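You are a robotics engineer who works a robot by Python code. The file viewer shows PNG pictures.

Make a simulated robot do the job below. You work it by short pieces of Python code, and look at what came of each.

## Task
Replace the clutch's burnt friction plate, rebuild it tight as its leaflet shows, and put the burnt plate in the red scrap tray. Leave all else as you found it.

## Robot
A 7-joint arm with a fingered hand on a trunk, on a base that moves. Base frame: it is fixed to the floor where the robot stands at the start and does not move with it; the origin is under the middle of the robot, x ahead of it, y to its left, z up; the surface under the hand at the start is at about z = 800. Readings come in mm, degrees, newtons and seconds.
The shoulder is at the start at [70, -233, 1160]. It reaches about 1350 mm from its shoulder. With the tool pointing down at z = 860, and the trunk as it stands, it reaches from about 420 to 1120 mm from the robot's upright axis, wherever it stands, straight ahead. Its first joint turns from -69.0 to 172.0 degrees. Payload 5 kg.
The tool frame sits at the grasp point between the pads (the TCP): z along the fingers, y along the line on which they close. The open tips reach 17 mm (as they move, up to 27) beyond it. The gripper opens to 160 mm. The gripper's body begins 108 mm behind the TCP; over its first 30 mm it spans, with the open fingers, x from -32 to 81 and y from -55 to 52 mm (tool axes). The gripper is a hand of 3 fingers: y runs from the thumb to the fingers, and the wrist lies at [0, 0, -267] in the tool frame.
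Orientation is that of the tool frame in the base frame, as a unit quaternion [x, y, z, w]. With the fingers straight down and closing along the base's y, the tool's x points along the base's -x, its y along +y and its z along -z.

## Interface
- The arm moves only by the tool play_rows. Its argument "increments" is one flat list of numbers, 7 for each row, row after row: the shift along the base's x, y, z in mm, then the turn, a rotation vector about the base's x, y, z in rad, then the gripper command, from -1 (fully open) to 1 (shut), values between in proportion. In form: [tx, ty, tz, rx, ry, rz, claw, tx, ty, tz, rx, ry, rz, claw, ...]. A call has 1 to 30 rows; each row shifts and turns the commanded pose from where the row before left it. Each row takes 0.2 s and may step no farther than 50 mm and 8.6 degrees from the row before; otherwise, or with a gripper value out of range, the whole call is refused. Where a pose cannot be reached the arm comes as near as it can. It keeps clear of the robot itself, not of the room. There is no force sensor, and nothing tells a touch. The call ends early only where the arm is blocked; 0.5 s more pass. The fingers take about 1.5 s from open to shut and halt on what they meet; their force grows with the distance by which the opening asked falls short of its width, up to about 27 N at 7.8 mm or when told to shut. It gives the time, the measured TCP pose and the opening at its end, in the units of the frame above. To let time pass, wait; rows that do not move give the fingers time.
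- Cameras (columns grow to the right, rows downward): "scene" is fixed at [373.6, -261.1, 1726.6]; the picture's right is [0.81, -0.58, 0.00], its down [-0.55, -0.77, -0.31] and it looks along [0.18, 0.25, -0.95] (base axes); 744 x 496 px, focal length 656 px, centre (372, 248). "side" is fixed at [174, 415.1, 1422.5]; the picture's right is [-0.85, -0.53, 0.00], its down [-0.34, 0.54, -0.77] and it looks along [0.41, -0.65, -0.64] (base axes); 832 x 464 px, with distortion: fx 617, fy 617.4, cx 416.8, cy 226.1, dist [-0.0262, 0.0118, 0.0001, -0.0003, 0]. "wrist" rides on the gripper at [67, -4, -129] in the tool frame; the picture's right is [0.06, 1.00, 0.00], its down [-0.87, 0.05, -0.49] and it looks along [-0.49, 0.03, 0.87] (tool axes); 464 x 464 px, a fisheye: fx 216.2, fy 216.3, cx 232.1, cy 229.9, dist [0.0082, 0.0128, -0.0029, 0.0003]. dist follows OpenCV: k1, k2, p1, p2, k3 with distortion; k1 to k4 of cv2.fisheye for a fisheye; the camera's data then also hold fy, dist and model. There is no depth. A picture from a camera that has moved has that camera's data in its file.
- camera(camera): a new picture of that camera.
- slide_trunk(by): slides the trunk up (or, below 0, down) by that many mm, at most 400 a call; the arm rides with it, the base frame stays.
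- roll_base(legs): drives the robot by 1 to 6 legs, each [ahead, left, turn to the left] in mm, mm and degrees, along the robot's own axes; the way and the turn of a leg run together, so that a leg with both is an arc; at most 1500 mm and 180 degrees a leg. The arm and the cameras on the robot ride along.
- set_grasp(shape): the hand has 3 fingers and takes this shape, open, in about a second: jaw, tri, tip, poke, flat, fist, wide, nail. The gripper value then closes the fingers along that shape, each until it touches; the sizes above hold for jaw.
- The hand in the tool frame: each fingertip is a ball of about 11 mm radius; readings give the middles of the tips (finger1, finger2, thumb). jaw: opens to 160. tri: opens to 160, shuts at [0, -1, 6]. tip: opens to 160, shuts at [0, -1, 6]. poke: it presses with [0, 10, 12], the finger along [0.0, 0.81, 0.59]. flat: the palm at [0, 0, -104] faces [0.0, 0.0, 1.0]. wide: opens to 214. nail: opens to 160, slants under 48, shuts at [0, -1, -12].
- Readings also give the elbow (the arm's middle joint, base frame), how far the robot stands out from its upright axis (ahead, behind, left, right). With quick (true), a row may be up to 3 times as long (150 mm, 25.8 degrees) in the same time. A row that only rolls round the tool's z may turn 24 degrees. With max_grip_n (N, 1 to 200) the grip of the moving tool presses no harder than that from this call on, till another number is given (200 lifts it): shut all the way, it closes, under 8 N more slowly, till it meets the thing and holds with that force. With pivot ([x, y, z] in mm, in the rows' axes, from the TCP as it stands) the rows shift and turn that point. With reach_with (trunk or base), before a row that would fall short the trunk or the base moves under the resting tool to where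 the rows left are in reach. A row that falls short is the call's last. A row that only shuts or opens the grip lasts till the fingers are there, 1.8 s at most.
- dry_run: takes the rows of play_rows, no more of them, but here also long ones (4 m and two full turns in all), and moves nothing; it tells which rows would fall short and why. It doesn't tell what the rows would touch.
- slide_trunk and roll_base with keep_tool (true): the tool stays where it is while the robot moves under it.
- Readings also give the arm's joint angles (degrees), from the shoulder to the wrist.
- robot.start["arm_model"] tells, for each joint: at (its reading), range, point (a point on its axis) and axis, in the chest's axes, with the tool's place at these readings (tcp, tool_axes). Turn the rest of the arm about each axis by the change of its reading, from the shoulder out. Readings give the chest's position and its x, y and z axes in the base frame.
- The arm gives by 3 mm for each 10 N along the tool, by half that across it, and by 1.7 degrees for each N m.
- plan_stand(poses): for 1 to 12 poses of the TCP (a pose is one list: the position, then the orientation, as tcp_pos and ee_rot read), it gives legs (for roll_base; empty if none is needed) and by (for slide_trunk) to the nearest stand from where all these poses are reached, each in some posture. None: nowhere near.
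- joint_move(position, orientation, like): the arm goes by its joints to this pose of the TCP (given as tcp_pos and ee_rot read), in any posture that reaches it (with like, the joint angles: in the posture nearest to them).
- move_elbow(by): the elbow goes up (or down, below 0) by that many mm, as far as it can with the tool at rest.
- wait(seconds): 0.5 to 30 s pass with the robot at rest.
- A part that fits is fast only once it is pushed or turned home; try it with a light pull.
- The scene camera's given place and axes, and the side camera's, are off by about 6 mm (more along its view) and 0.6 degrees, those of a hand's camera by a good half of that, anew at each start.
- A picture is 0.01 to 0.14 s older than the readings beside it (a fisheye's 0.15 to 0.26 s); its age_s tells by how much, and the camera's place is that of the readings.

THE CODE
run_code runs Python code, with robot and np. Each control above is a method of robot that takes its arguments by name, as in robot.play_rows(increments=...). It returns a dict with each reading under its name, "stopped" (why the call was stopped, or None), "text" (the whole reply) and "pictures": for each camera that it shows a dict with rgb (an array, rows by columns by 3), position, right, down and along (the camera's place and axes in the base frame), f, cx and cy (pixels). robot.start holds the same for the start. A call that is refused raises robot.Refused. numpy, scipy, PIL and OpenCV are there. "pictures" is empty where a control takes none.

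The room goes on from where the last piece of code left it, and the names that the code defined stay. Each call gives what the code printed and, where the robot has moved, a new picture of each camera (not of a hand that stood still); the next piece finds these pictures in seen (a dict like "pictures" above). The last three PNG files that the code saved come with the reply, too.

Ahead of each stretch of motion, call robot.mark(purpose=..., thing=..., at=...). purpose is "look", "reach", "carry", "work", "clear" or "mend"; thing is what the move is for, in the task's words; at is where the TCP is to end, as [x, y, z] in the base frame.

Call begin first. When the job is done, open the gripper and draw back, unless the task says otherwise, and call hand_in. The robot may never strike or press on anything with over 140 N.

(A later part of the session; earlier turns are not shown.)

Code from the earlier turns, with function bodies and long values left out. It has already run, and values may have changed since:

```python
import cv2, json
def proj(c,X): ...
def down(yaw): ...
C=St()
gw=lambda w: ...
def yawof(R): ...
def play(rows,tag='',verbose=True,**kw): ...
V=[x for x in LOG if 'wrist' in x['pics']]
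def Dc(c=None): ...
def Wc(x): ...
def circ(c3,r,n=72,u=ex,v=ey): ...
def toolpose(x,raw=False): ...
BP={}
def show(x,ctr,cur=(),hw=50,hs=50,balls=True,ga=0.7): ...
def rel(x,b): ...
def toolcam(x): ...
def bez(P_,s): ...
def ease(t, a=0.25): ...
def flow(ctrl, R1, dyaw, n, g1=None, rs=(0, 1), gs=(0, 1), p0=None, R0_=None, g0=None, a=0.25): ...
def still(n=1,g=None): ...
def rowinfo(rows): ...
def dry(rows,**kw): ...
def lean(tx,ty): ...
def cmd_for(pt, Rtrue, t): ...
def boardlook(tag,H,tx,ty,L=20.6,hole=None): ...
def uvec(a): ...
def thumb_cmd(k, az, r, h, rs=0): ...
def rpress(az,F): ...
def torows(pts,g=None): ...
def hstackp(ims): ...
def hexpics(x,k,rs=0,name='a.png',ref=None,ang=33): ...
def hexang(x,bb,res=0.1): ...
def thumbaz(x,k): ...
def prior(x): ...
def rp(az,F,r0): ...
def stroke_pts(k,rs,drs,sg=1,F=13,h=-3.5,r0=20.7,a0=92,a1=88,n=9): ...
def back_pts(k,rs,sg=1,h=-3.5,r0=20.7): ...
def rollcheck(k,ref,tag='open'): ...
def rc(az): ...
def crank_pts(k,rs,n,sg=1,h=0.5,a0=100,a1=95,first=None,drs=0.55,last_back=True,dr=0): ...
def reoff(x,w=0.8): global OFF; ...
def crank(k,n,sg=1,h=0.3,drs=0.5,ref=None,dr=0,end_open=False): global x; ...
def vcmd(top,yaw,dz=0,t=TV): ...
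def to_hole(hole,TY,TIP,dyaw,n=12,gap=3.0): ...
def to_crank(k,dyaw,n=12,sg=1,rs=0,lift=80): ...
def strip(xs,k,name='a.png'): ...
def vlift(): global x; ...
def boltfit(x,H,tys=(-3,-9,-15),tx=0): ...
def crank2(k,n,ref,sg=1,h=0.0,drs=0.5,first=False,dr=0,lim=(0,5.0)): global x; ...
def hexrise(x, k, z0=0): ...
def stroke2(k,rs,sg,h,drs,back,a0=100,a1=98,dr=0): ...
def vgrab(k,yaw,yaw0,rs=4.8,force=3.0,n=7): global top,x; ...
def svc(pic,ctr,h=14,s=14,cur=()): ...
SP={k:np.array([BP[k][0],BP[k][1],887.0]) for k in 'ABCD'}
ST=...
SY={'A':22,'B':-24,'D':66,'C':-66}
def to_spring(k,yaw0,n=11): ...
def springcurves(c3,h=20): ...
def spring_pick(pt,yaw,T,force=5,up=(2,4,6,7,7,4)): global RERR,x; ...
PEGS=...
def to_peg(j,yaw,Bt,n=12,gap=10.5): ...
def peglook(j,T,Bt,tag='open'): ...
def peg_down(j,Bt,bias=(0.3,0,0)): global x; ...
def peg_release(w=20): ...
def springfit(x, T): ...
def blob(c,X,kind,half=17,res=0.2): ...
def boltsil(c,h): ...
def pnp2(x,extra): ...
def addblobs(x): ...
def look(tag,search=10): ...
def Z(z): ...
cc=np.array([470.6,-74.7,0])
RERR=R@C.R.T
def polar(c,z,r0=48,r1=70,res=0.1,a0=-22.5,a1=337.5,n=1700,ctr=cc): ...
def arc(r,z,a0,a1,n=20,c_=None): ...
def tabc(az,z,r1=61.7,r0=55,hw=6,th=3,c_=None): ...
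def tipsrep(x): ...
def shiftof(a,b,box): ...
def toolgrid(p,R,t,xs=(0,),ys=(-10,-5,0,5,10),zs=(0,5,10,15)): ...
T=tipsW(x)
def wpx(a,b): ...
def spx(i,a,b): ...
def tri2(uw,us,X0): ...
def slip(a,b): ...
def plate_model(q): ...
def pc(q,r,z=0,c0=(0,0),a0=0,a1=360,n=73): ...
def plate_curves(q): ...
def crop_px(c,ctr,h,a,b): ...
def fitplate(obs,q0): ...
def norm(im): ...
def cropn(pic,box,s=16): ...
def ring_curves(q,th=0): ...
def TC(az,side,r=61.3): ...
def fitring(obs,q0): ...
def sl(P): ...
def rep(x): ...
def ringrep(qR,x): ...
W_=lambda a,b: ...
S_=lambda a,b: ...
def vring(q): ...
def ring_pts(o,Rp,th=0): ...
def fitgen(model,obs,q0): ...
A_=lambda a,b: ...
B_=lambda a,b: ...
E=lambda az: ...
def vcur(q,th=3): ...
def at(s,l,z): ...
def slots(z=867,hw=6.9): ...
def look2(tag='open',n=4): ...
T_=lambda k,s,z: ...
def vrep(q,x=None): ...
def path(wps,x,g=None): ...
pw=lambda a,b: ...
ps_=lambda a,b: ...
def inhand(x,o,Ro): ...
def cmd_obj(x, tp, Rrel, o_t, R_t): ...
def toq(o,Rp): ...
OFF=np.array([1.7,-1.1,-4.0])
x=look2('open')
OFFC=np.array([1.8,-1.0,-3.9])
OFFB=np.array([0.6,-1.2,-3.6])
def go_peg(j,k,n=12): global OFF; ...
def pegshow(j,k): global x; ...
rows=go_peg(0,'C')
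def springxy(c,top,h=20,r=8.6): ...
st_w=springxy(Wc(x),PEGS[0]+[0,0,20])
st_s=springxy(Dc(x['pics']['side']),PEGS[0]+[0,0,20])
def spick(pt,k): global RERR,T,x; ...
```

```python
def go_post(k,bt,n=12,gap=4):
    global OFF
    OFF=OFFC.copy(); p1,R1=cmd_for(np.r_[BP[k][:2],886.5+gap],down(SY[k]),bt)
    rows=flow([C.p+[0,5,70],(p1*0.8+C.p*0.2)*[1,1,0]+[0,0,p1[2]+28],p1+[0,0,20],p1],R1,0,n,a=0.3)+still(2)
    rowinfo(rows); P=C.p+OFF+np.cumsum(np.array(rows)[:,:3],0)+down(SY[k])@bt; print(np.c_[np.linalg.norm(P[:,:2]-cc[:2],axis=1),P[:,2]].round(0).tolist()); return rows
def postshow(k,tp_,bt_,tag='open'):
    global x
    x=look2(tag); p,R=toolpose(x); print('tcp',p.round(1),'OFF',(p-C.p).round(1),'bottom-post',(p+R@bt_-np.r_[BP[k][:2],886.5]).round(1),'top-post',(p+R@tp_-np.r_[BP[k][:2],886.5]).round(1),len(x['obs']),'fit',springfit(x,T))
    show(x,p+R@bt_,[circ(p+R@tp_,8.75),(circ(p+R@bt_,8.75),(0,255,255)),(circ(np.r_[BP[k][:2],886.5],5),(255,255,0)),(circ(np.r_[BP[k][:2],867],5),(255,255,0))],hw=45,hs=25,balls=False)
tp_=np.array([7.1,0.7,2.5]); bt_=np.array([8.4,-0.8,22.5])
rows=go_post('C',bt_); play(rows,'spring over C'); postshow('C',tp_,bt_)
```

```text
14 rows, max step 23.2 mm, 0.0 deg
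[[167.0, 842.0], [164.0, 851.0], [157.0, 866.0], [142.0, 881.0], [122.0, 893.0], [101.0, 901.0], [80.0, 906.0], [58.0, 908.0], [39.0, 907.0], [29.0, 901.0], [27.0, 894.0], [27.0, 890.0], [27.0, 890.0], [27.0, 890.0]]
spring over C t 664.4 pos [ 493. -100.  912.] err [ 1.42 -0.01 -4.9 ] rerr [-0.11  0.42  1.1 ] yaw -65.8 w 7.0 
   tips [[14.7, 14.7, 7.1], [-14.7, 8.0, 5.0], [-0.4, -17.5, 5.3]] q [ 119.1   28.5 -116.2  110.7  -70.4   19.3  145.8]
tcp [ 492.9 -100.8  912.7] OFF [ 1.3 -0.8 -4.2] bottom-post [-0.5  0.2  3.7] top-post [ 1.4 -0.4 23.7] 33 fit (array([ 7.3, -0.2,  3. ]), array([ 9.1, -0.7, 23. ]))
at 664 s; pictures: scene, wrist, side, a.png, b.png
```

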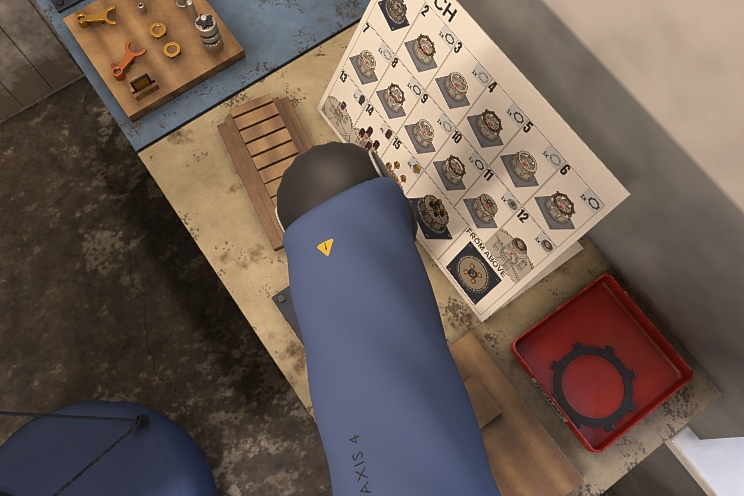

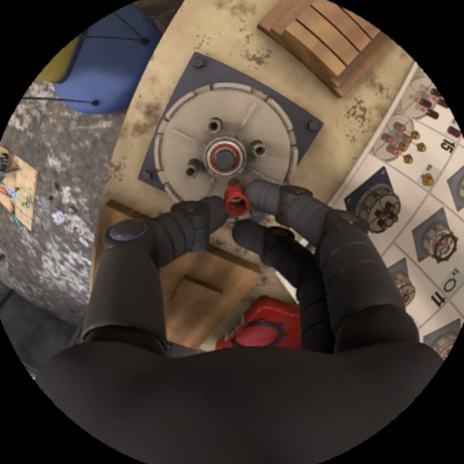

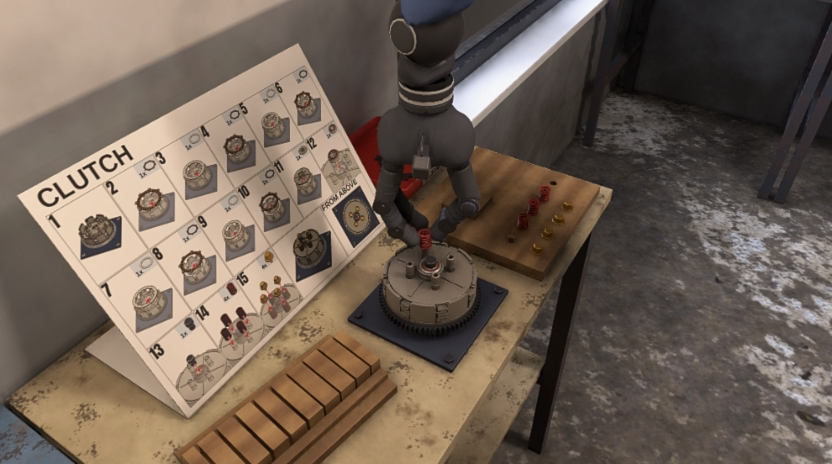

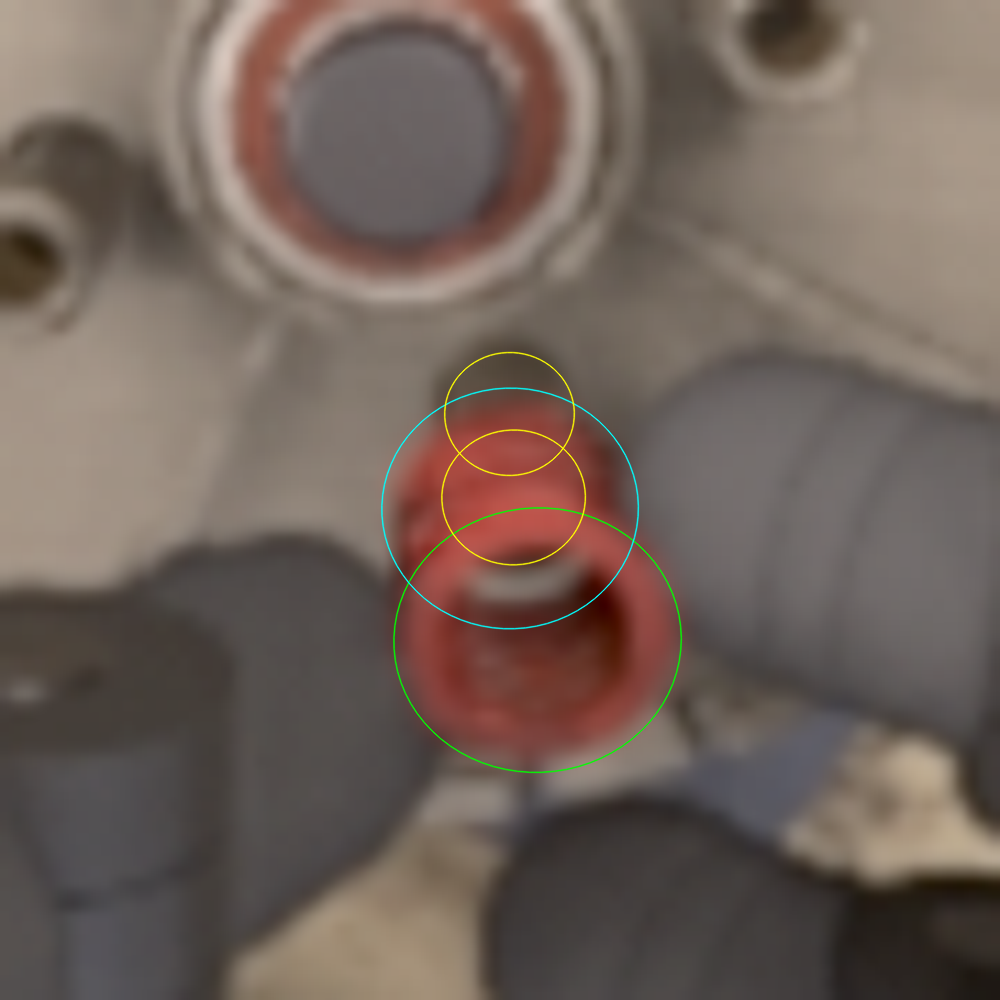

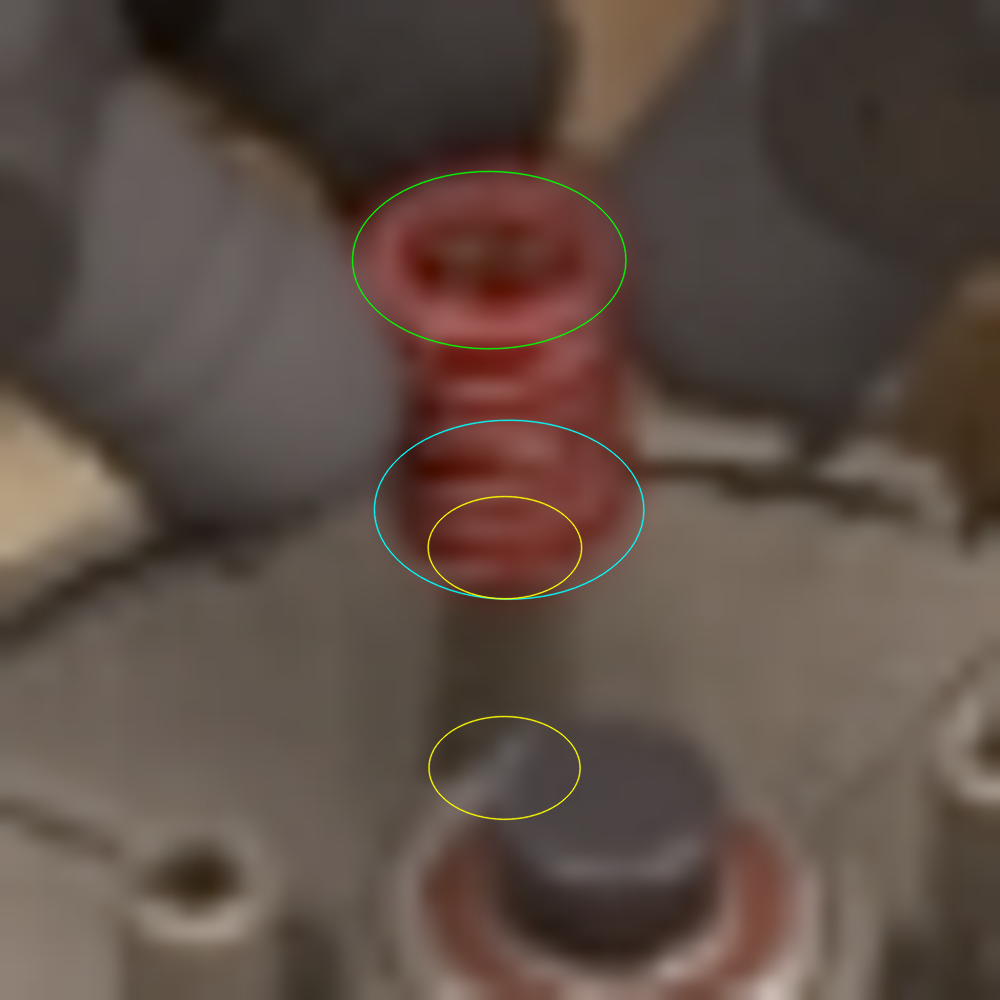

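```python
def post_down(k,tp_,bt_,press=0.3):
    global x
    reoff(x,1.0); p,R=toolpose(x); P=np.r_[BP[k][:2],886.5]
    db=P-(p+R@bt_); dt=P-(p+R@tp_); H=-db[2]+19.5+press
    pts=[]
    for h in (1.0,-db[2]-0.5,-db[2]+2,-db[2]+6,-db[2]+11,-db[2]+16,H-0.8,H):
        u=np.clip((h+db[2]-2)/17,0,1)*0.7; dxy=db[:2]*(1-u)+dt[:2]*u; pts.append(C.p+[dxy[0],dxy[1],-h])
    play(torows(pts,1)+still(2,1),'on post',verbose=False)
    o0=OFF.copy(); postshow(k,tp_,bt_,'pull'); print('load',(toolpose(x)[0]-C.p-o0).round(1),x['tips'].round(1).tolist())
tp_=np.array([7.2,0.3,2.5]); bt_=np.array([7.7,-0.8,22.5])
post_down('C',tp_,bt_)
```

```text
tcp [ 492.2 -100.7  889.5] OFF [ 1.3 -1.2 -3.9] bottom-post [ -0.8  -0.3 -19.5] top-post [ 0.3 -0.4  0.5] 31 fit (array([7.1, 0.7, 3. ]), array([ 7.8,  1.3, 23. ]))
load [-0.  -0.4  0.3] [[14.7, 14.7, 7.1], [-14.7, 8.0, 5.0], [-0.4, -17.5, 5.3]]
at 667 s; pictures: scene, wrist, side, a.png, b.png
```

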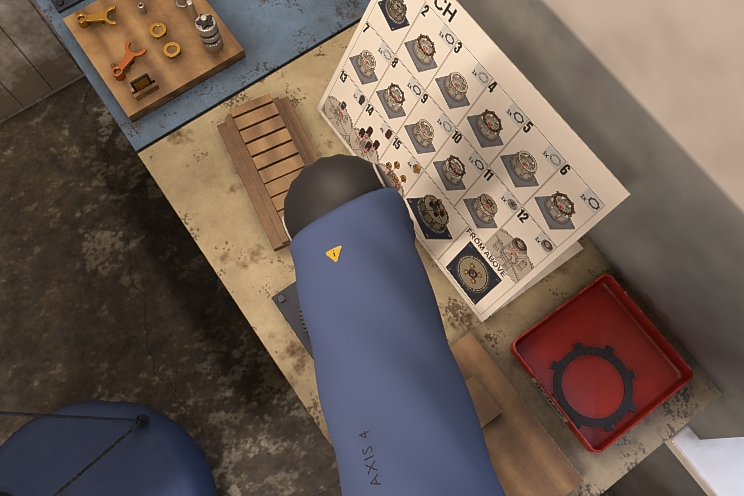

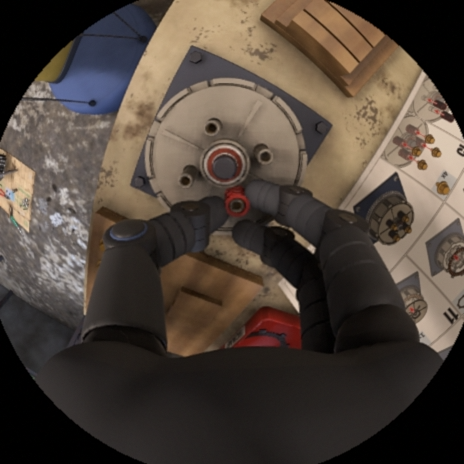

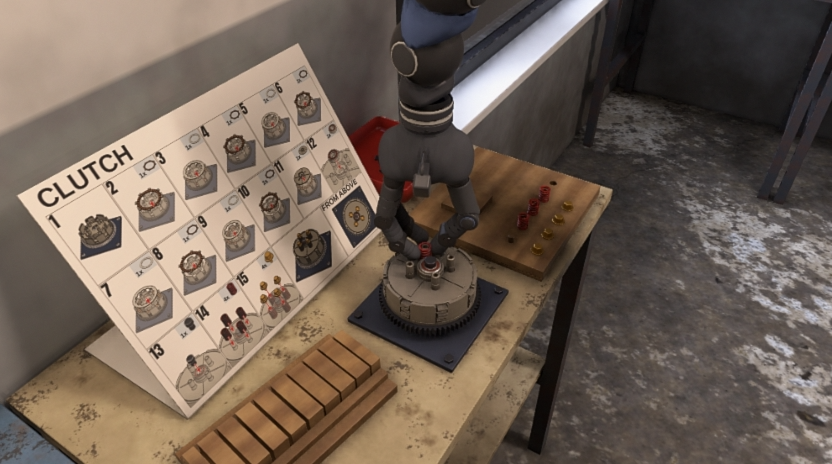

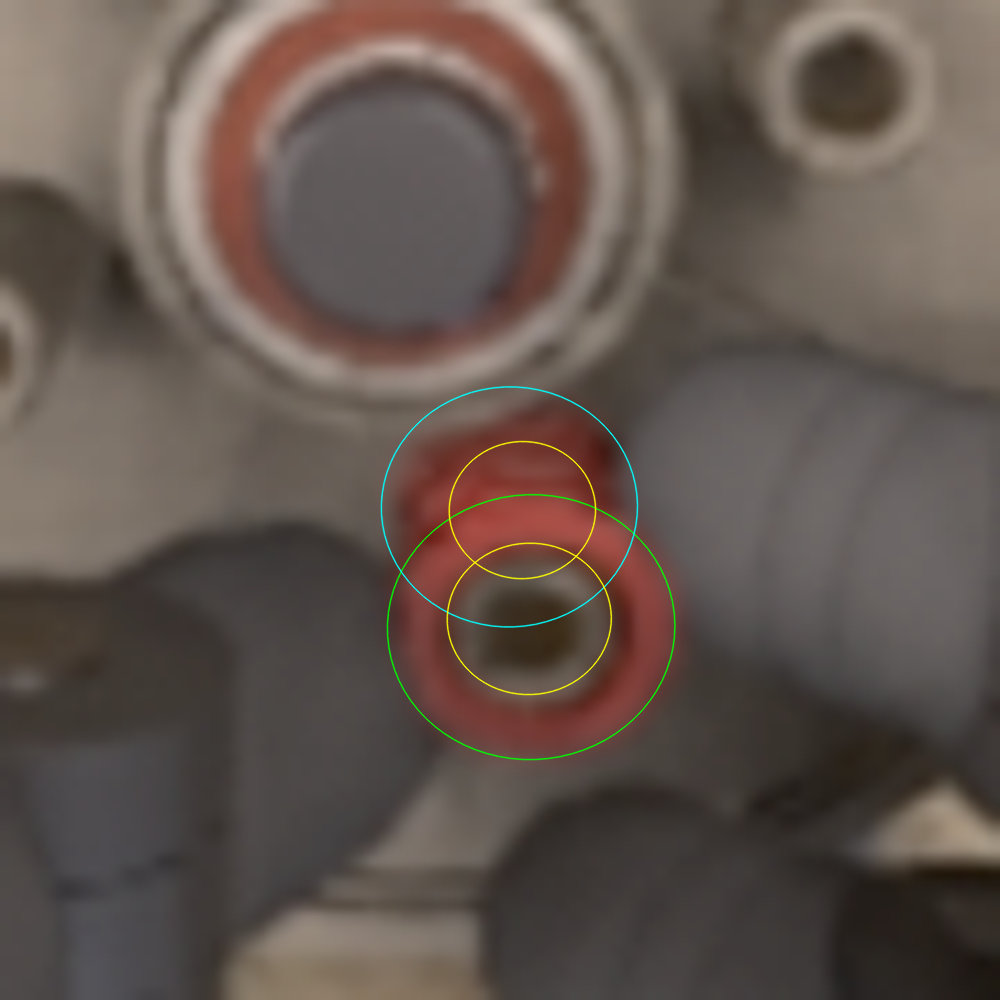

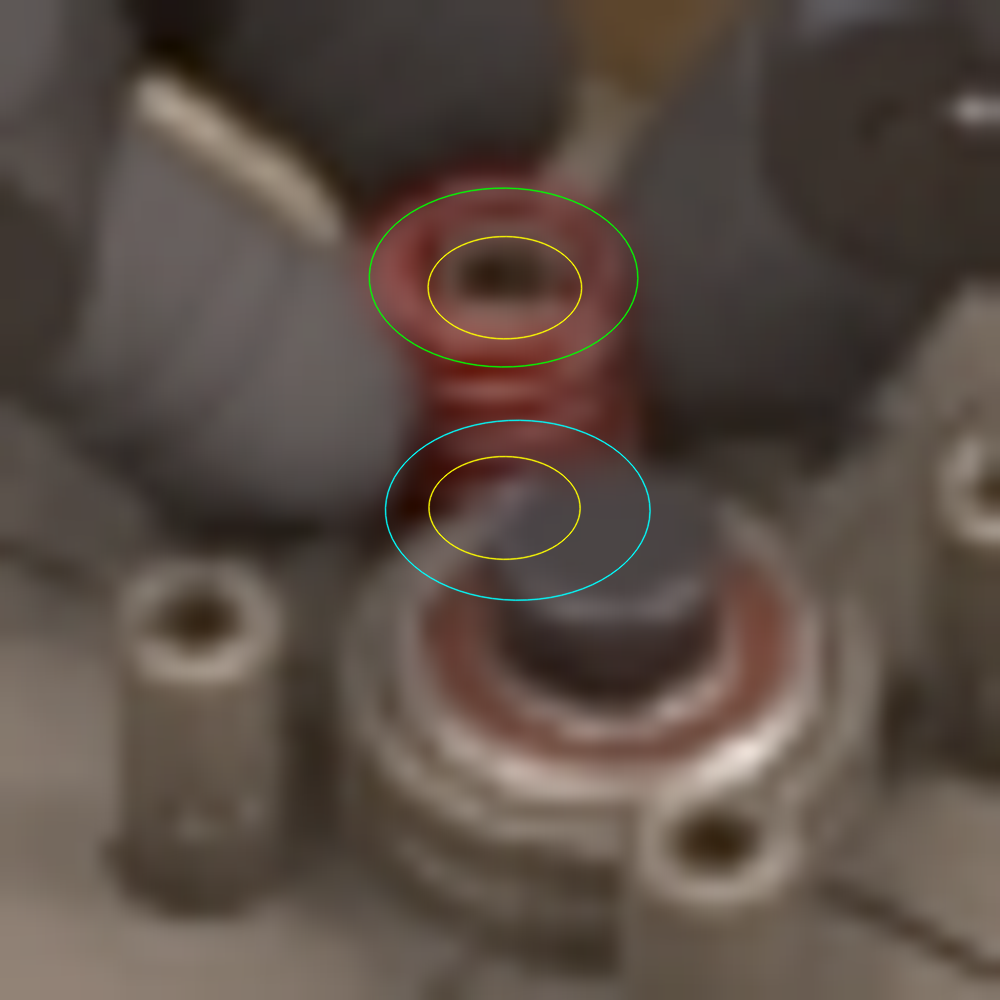

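```python
def release_and_go(j,k,n=13):
    global OFF
    robot.mark(purpose='clear',thing='clutch spring',at=list(map(float,C.p+OFF+[0,0,22])))
    g_=gw(21); play([[0,0,0,0,0,0,g_],[0,0,6,0,0,0,g_],[0,0,15,0,0,0,g_]],'off',verbose=False,max_grip_n=200)
    rows=go_peg(j,k,n); play(rows,'to peg'); pegshow(j,k)
    s=springxy(Wc(x),PEGS[j]+[0,0,20]); print(s); show(x,s[0],springcurves(s[0]),hw=45,hs=25,balls=False); return s[0]
pt=release_and_go(1,'B')
```

```text
15 rows, max step 22.0 mm, 4.8 deg
[[491.0, -103.0, 913.0], [487.0, -111.0, 918.0], [481.0, -126.0, 921.0], [472.0, -146.0, 923.0], [463.0, -166.0, 922.0], [455.0, -187.0, 920.0], [446.0, -206.0, 915.0], [438.0, -226.0, 909.0], [430.0, -244.0, 900.0], [423.0, -260.0, 887.0], [420.0, -269.0, 874.0], [419.0, -272.0, 864.0], [419.0, -272.0, 860.0], [419.0, -272.0, 860.0], [419.0, -272.0, 860.0]]
to peg t 671.9 pos [ 420.5 -270.3  859.1] err [ 2.54  0.44 -5.  ] rerr [0.09 0.26 0.73] yaw -24.1 w 23.7 
   tips [[15.7, 22.4, 6.8], [-14.6, 22.9, 6.5], [-0.8, -23.8, 5.5]] q [ 122.7   46.2 -125.8  123.1  -68.8   12.1   96.6]
tcp [ 418.6 -270.9  859.8] OFF [ 0.7 -0.1 -4.3] spring in tool [-8.1 -1.3 20.3] 13
(array([ 425.9 , -274.64,  839.5 ]), 0.9993808852403772)
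at 672 s; pictures: scene, wrist, side, a.png, b.png
```

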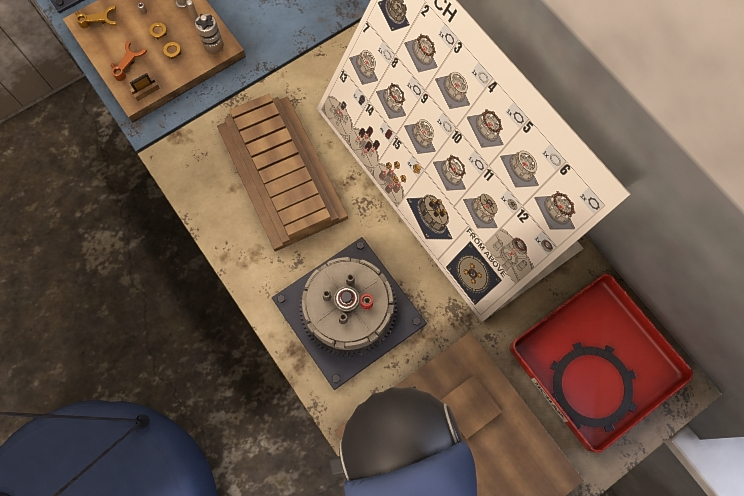

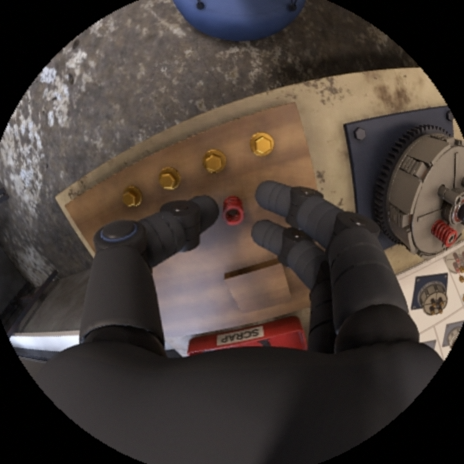

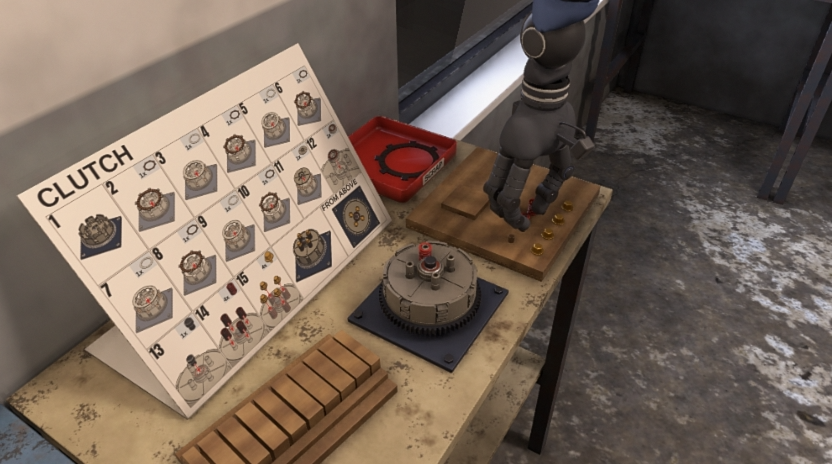

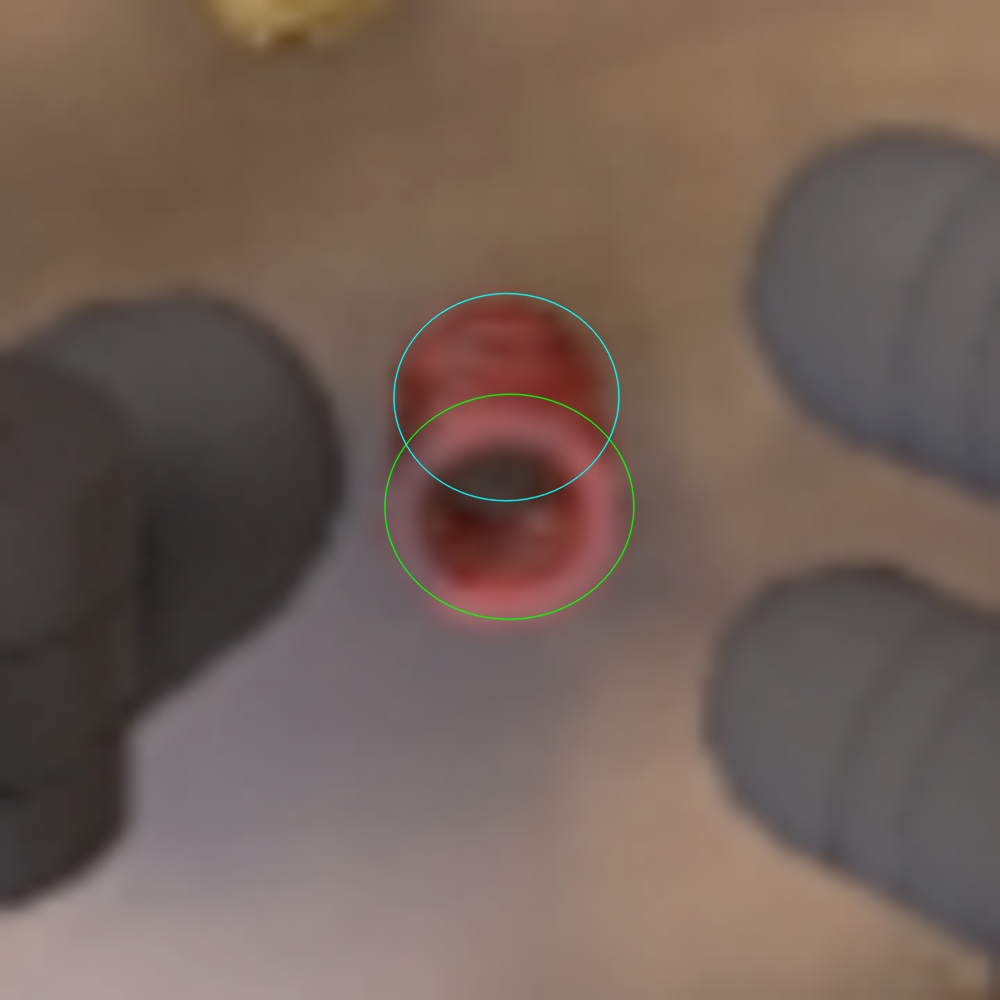

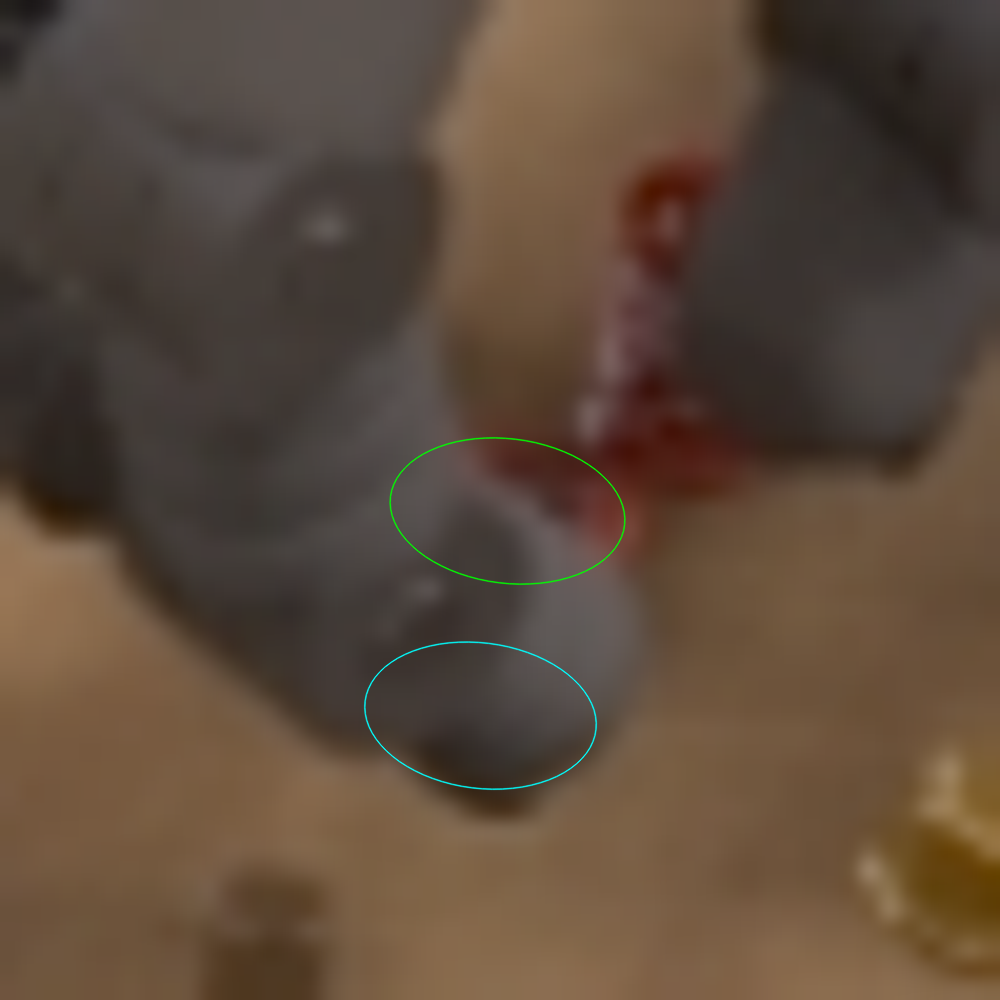

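```python
R=toolpose(x)[1]; pt=pt+R@[-0.5,-0.4,0]; pt[2]=839.5
tp_,bt_=spick(pt,'B')
ok=abs(tp_[0]-T[0])<2.5 and abs(bt_[0]-T[0])<4 and abs(bt_[1])<3.5
print(ok)
if ok:
    tp_=tp_-[0,0,0.3]; bt_=bt_-[1.3,0,0.3]
    rows=go_post('B',bt_,13); play(rows,'spring over B'); postshow('B',tp_,bt_)
```

```text
shut t 674.5 pos [ 420.9 -272.1  841.1] err [ 2.45 -0.36 -5.67] rerr [0.19 0.1  0.55] yaw -24.1 w 8.6 
   tips [[15.6, 6.9, 5.1], [-14.8, 15.7, 6.6], [0.0, -15.9, 4.2]] q [ 121.    46.3 -126.2  122.8  -68.1   10.4   96.3]
off [ 0.2 -1.1 -0.6] rel [-7.2  0.7  2.4]
up t 675.8 pos [ 419.9 -272.2  859.5] err [ 1.45 -0.46 -5.27] rerr [0.3  0.07 0.55] yaw -24.1 w 7.6 
   tips [[15.6, 6.9, 5.1], [-14.6, 15.9, 6.5], [0.0, -15.9, 4.2]] q [ 122.8   46.4 -126.1  123.1  -68.7   12.    96.3]
in hand [-8.6  2.3  3. ] [-5.9 -1.  23. ]
True
15 rows, max step 28.2 mm, 0.0 deg
[[206.0, 842.0], [203.0, 852.0], [192.0, 866.0], [172.0, 881.0], [146.0, 892.0], [119.0, 900.0], [92.0, 905.0], [65.0, 908.0], [40.0, 908.0], [22.0, 906.0], [22.0, 901.0], [26.0, 894.0], [27.0, 890.0], [27.0, 890.0], [27.0, 890.0]]
spring over B t 678.9 pos [446.4 -50.4 913.2] err [ 2.42  0.33 -3.9 ] rerr [0.08 0.12 1.02] yaw -23.7 w 8.5 
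   tips [[15.6, 6.9, 5.1], [-15.7, 15.9, 6.8], [0.0, -15.9, 4.2]] q [ 120.8   24.8 -115.7  115.8  -67.4   19.6  112.6]
tcp [446.7 -50.8 913.6] OFF [ 2.7 -0.1 -3.5] bottom-post [1.  0.9 4.4] top-post [ 3.5  3.4 24.4] 56 fit (array([-9.7,  1.7,  3. ]), array([-6.9, -0.1, 23. ]))
at 679 s; pictures: scene, wrist, side, a.png, b.png
```

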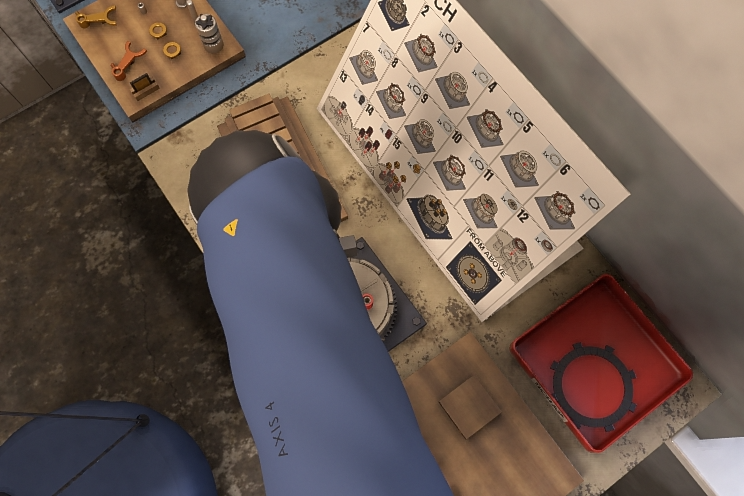

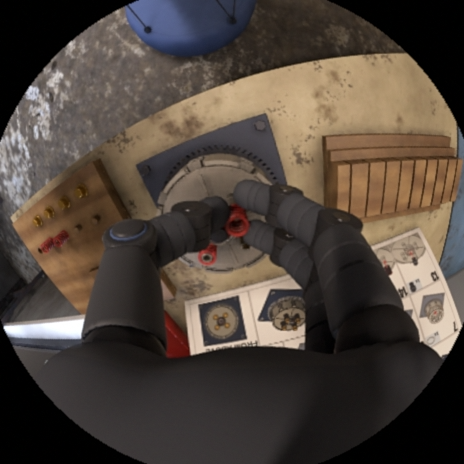

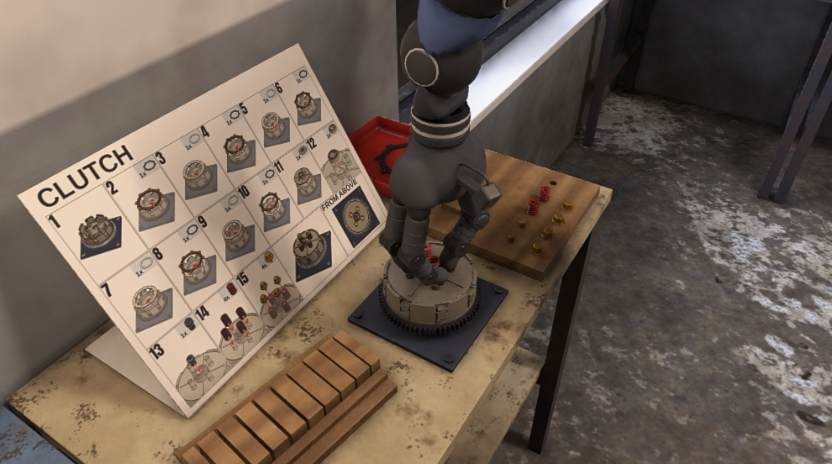

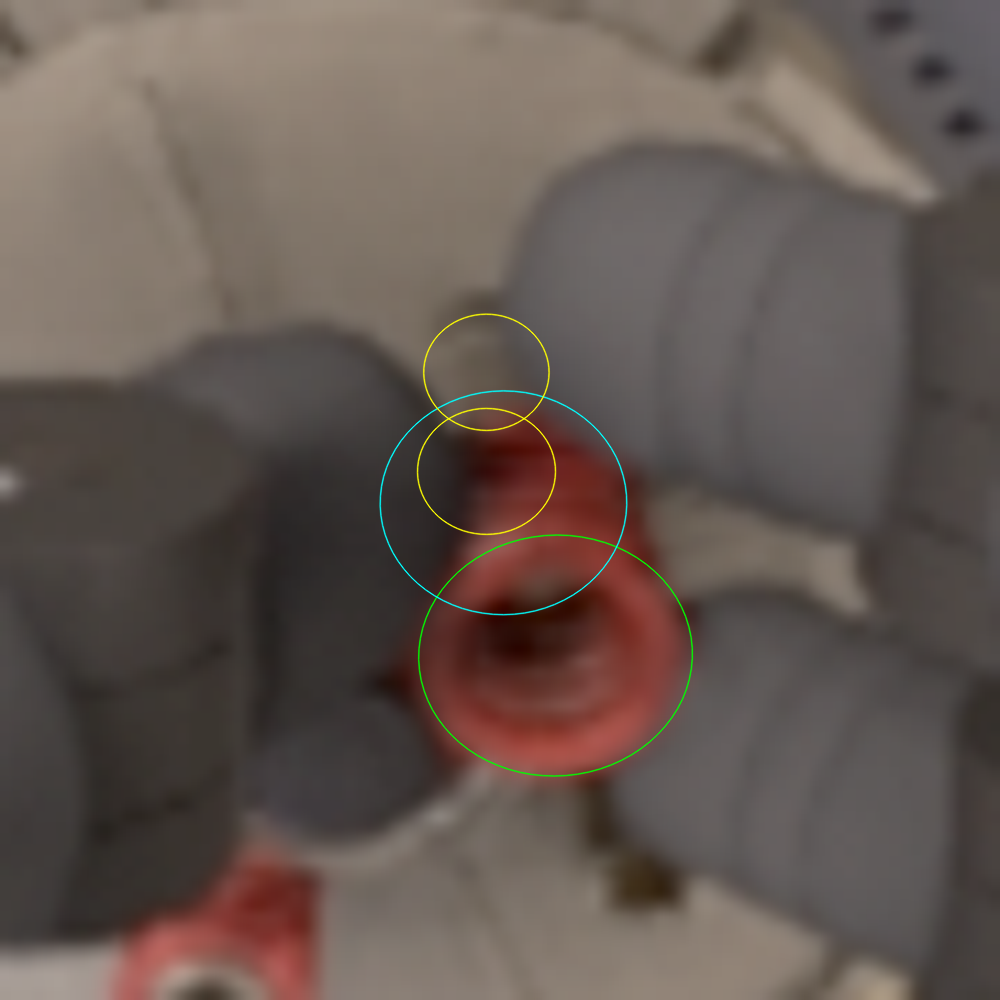

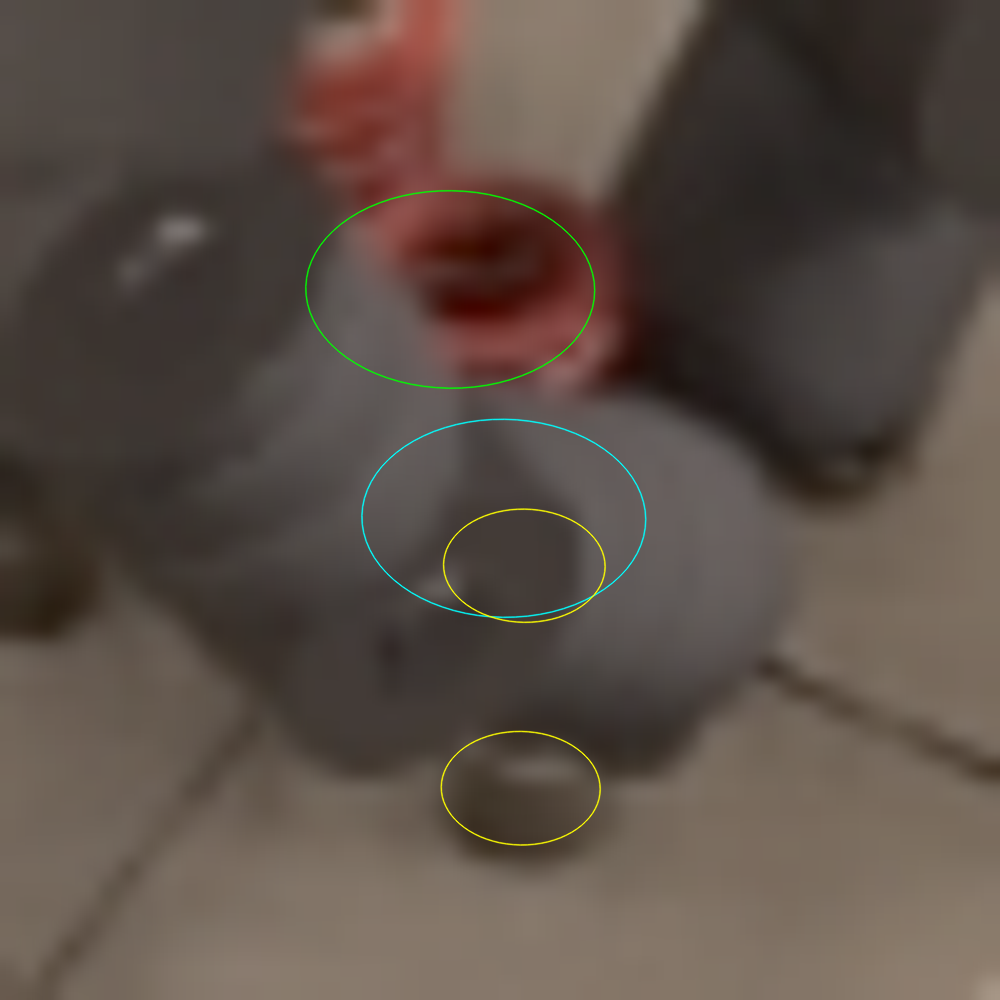

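```python
tp_=np.array([-8.1,1.8,1.5]); bt_=np.array([-7.6,0.4,21.5])
post_down('B',tp_,bt_)
```

```text
tcp [443.7 -53.8 887.7] OFF [ 2.3 -0.2 -4. ] bottom-post [ -1.1  -0.9 -20.3] top-post [-0.1  0.2 -0.3] 45 fit (array([-19.9,  -0.6,   3. ]), array([-7.3,  0.8, 23. ]))
load [-0.4 -0.1 -0.5] [[14.5, 7.8, 5.7], [-15.7, 15.9, 6.8], [0.0, -16.3, 4.7]]
at 681 s; pictures: scene, wrist, side, a.png, b.png
```

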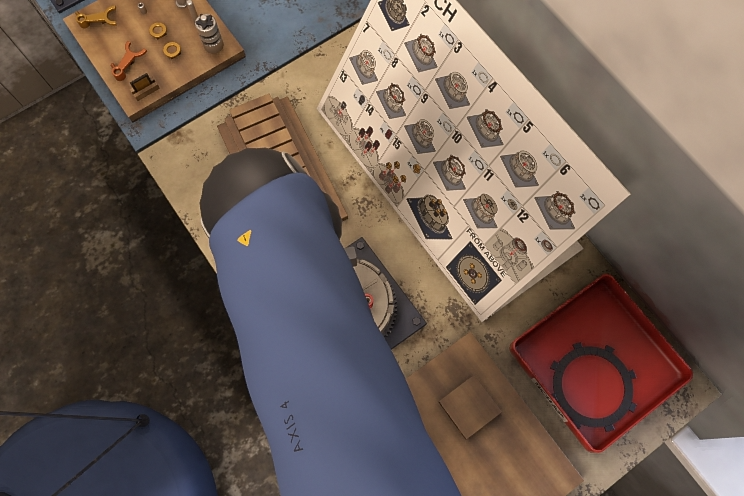

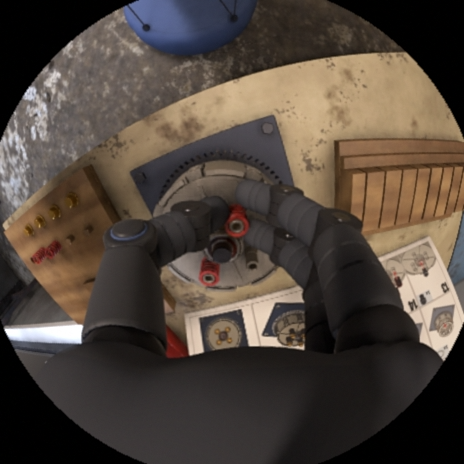

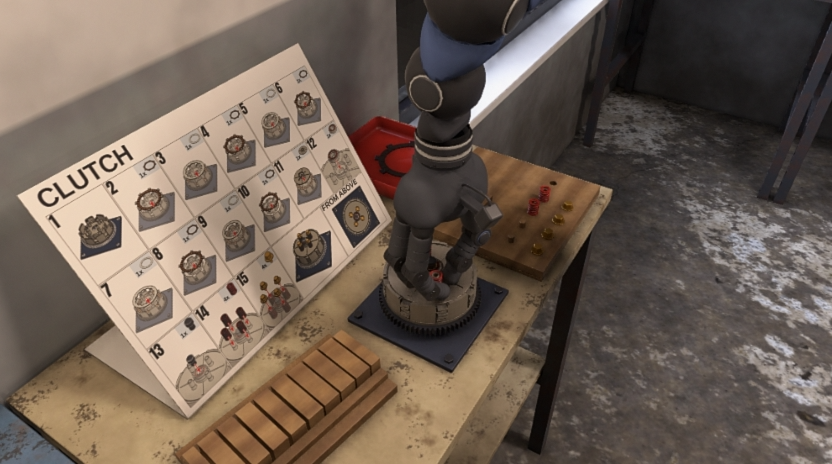

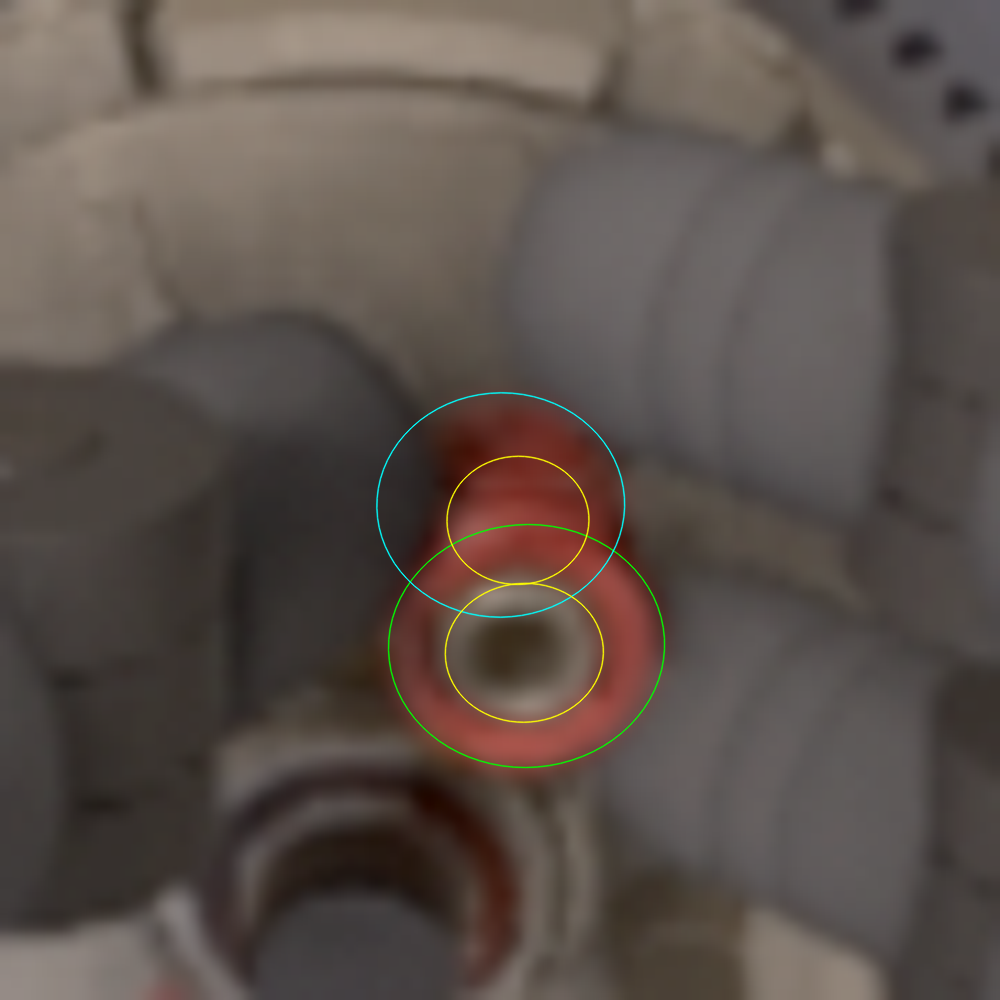

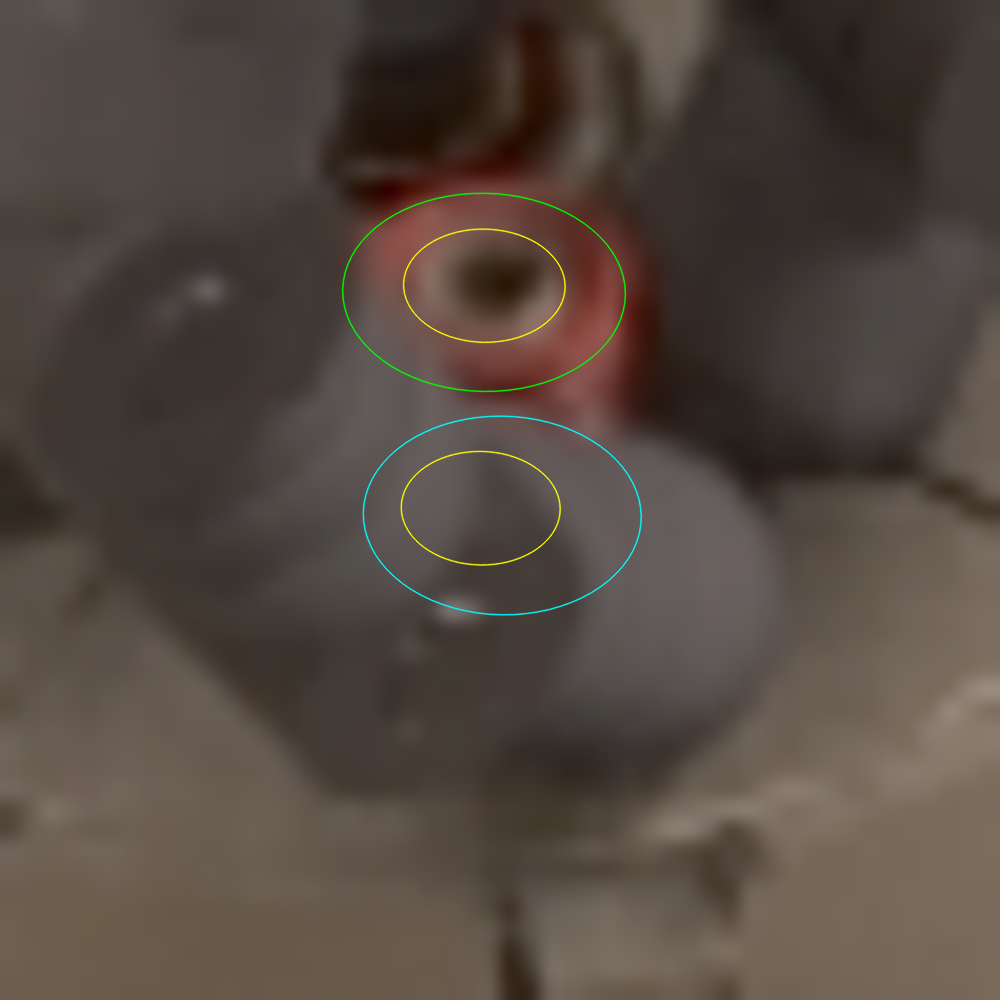

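```python
XP={'C':V[-6],'B':x}
pt=release_and_go(2,'A',14)
```

```text
16 rows, max step 26.8 mm, 4.8 deg
[[442.0, -57.0, 912.0], [441.0, -68.0, 916.0], [441.0, -87.0, 920.0], [440.0, -113.0, 922.0], [439.0, -139.0, 922.0], [438.0, -166.0, 921.0], [437.0, -193.0, 918.0], [436.0, -219.0, 914.0], [435.0, -245.0, 908.0], [434.0, -271.0, 900.0], [433.0, -294.0, 888.0], [433.0, -307.0, 875.0], [433.0, -312.0, 864.0], [433.0, -312.0, 860.0], [433.0, -312.0, 860.0], [433.0, -312.0, 860.0]]
to peg t 686.7 pos [ 432.9 -310.6  858.3] err [ 0.99  0.29 -5.8 ] rerr [0.01 0.14 0.82] yaw 22.1 w 21.8 
   tips [[14.5, 22.4, 6.5], [-14.8, 21.8, 5.4], [0.3, -23.5, 5.1]] q [ 124.8   48.5 -129.4  120.8  -68.5   12.7   45.1]
tcp [ 431.9 -312.9  859.7] OFF [ 0.  -2.  -4.4] spring in tool [ 6.9  0.4 20.2] 20
(array([ 426.59, -315.11,  839.5 ]), 1.1472003535010267)
at 687 s; pictures: scene, wrist, side, a.png, b.png
```

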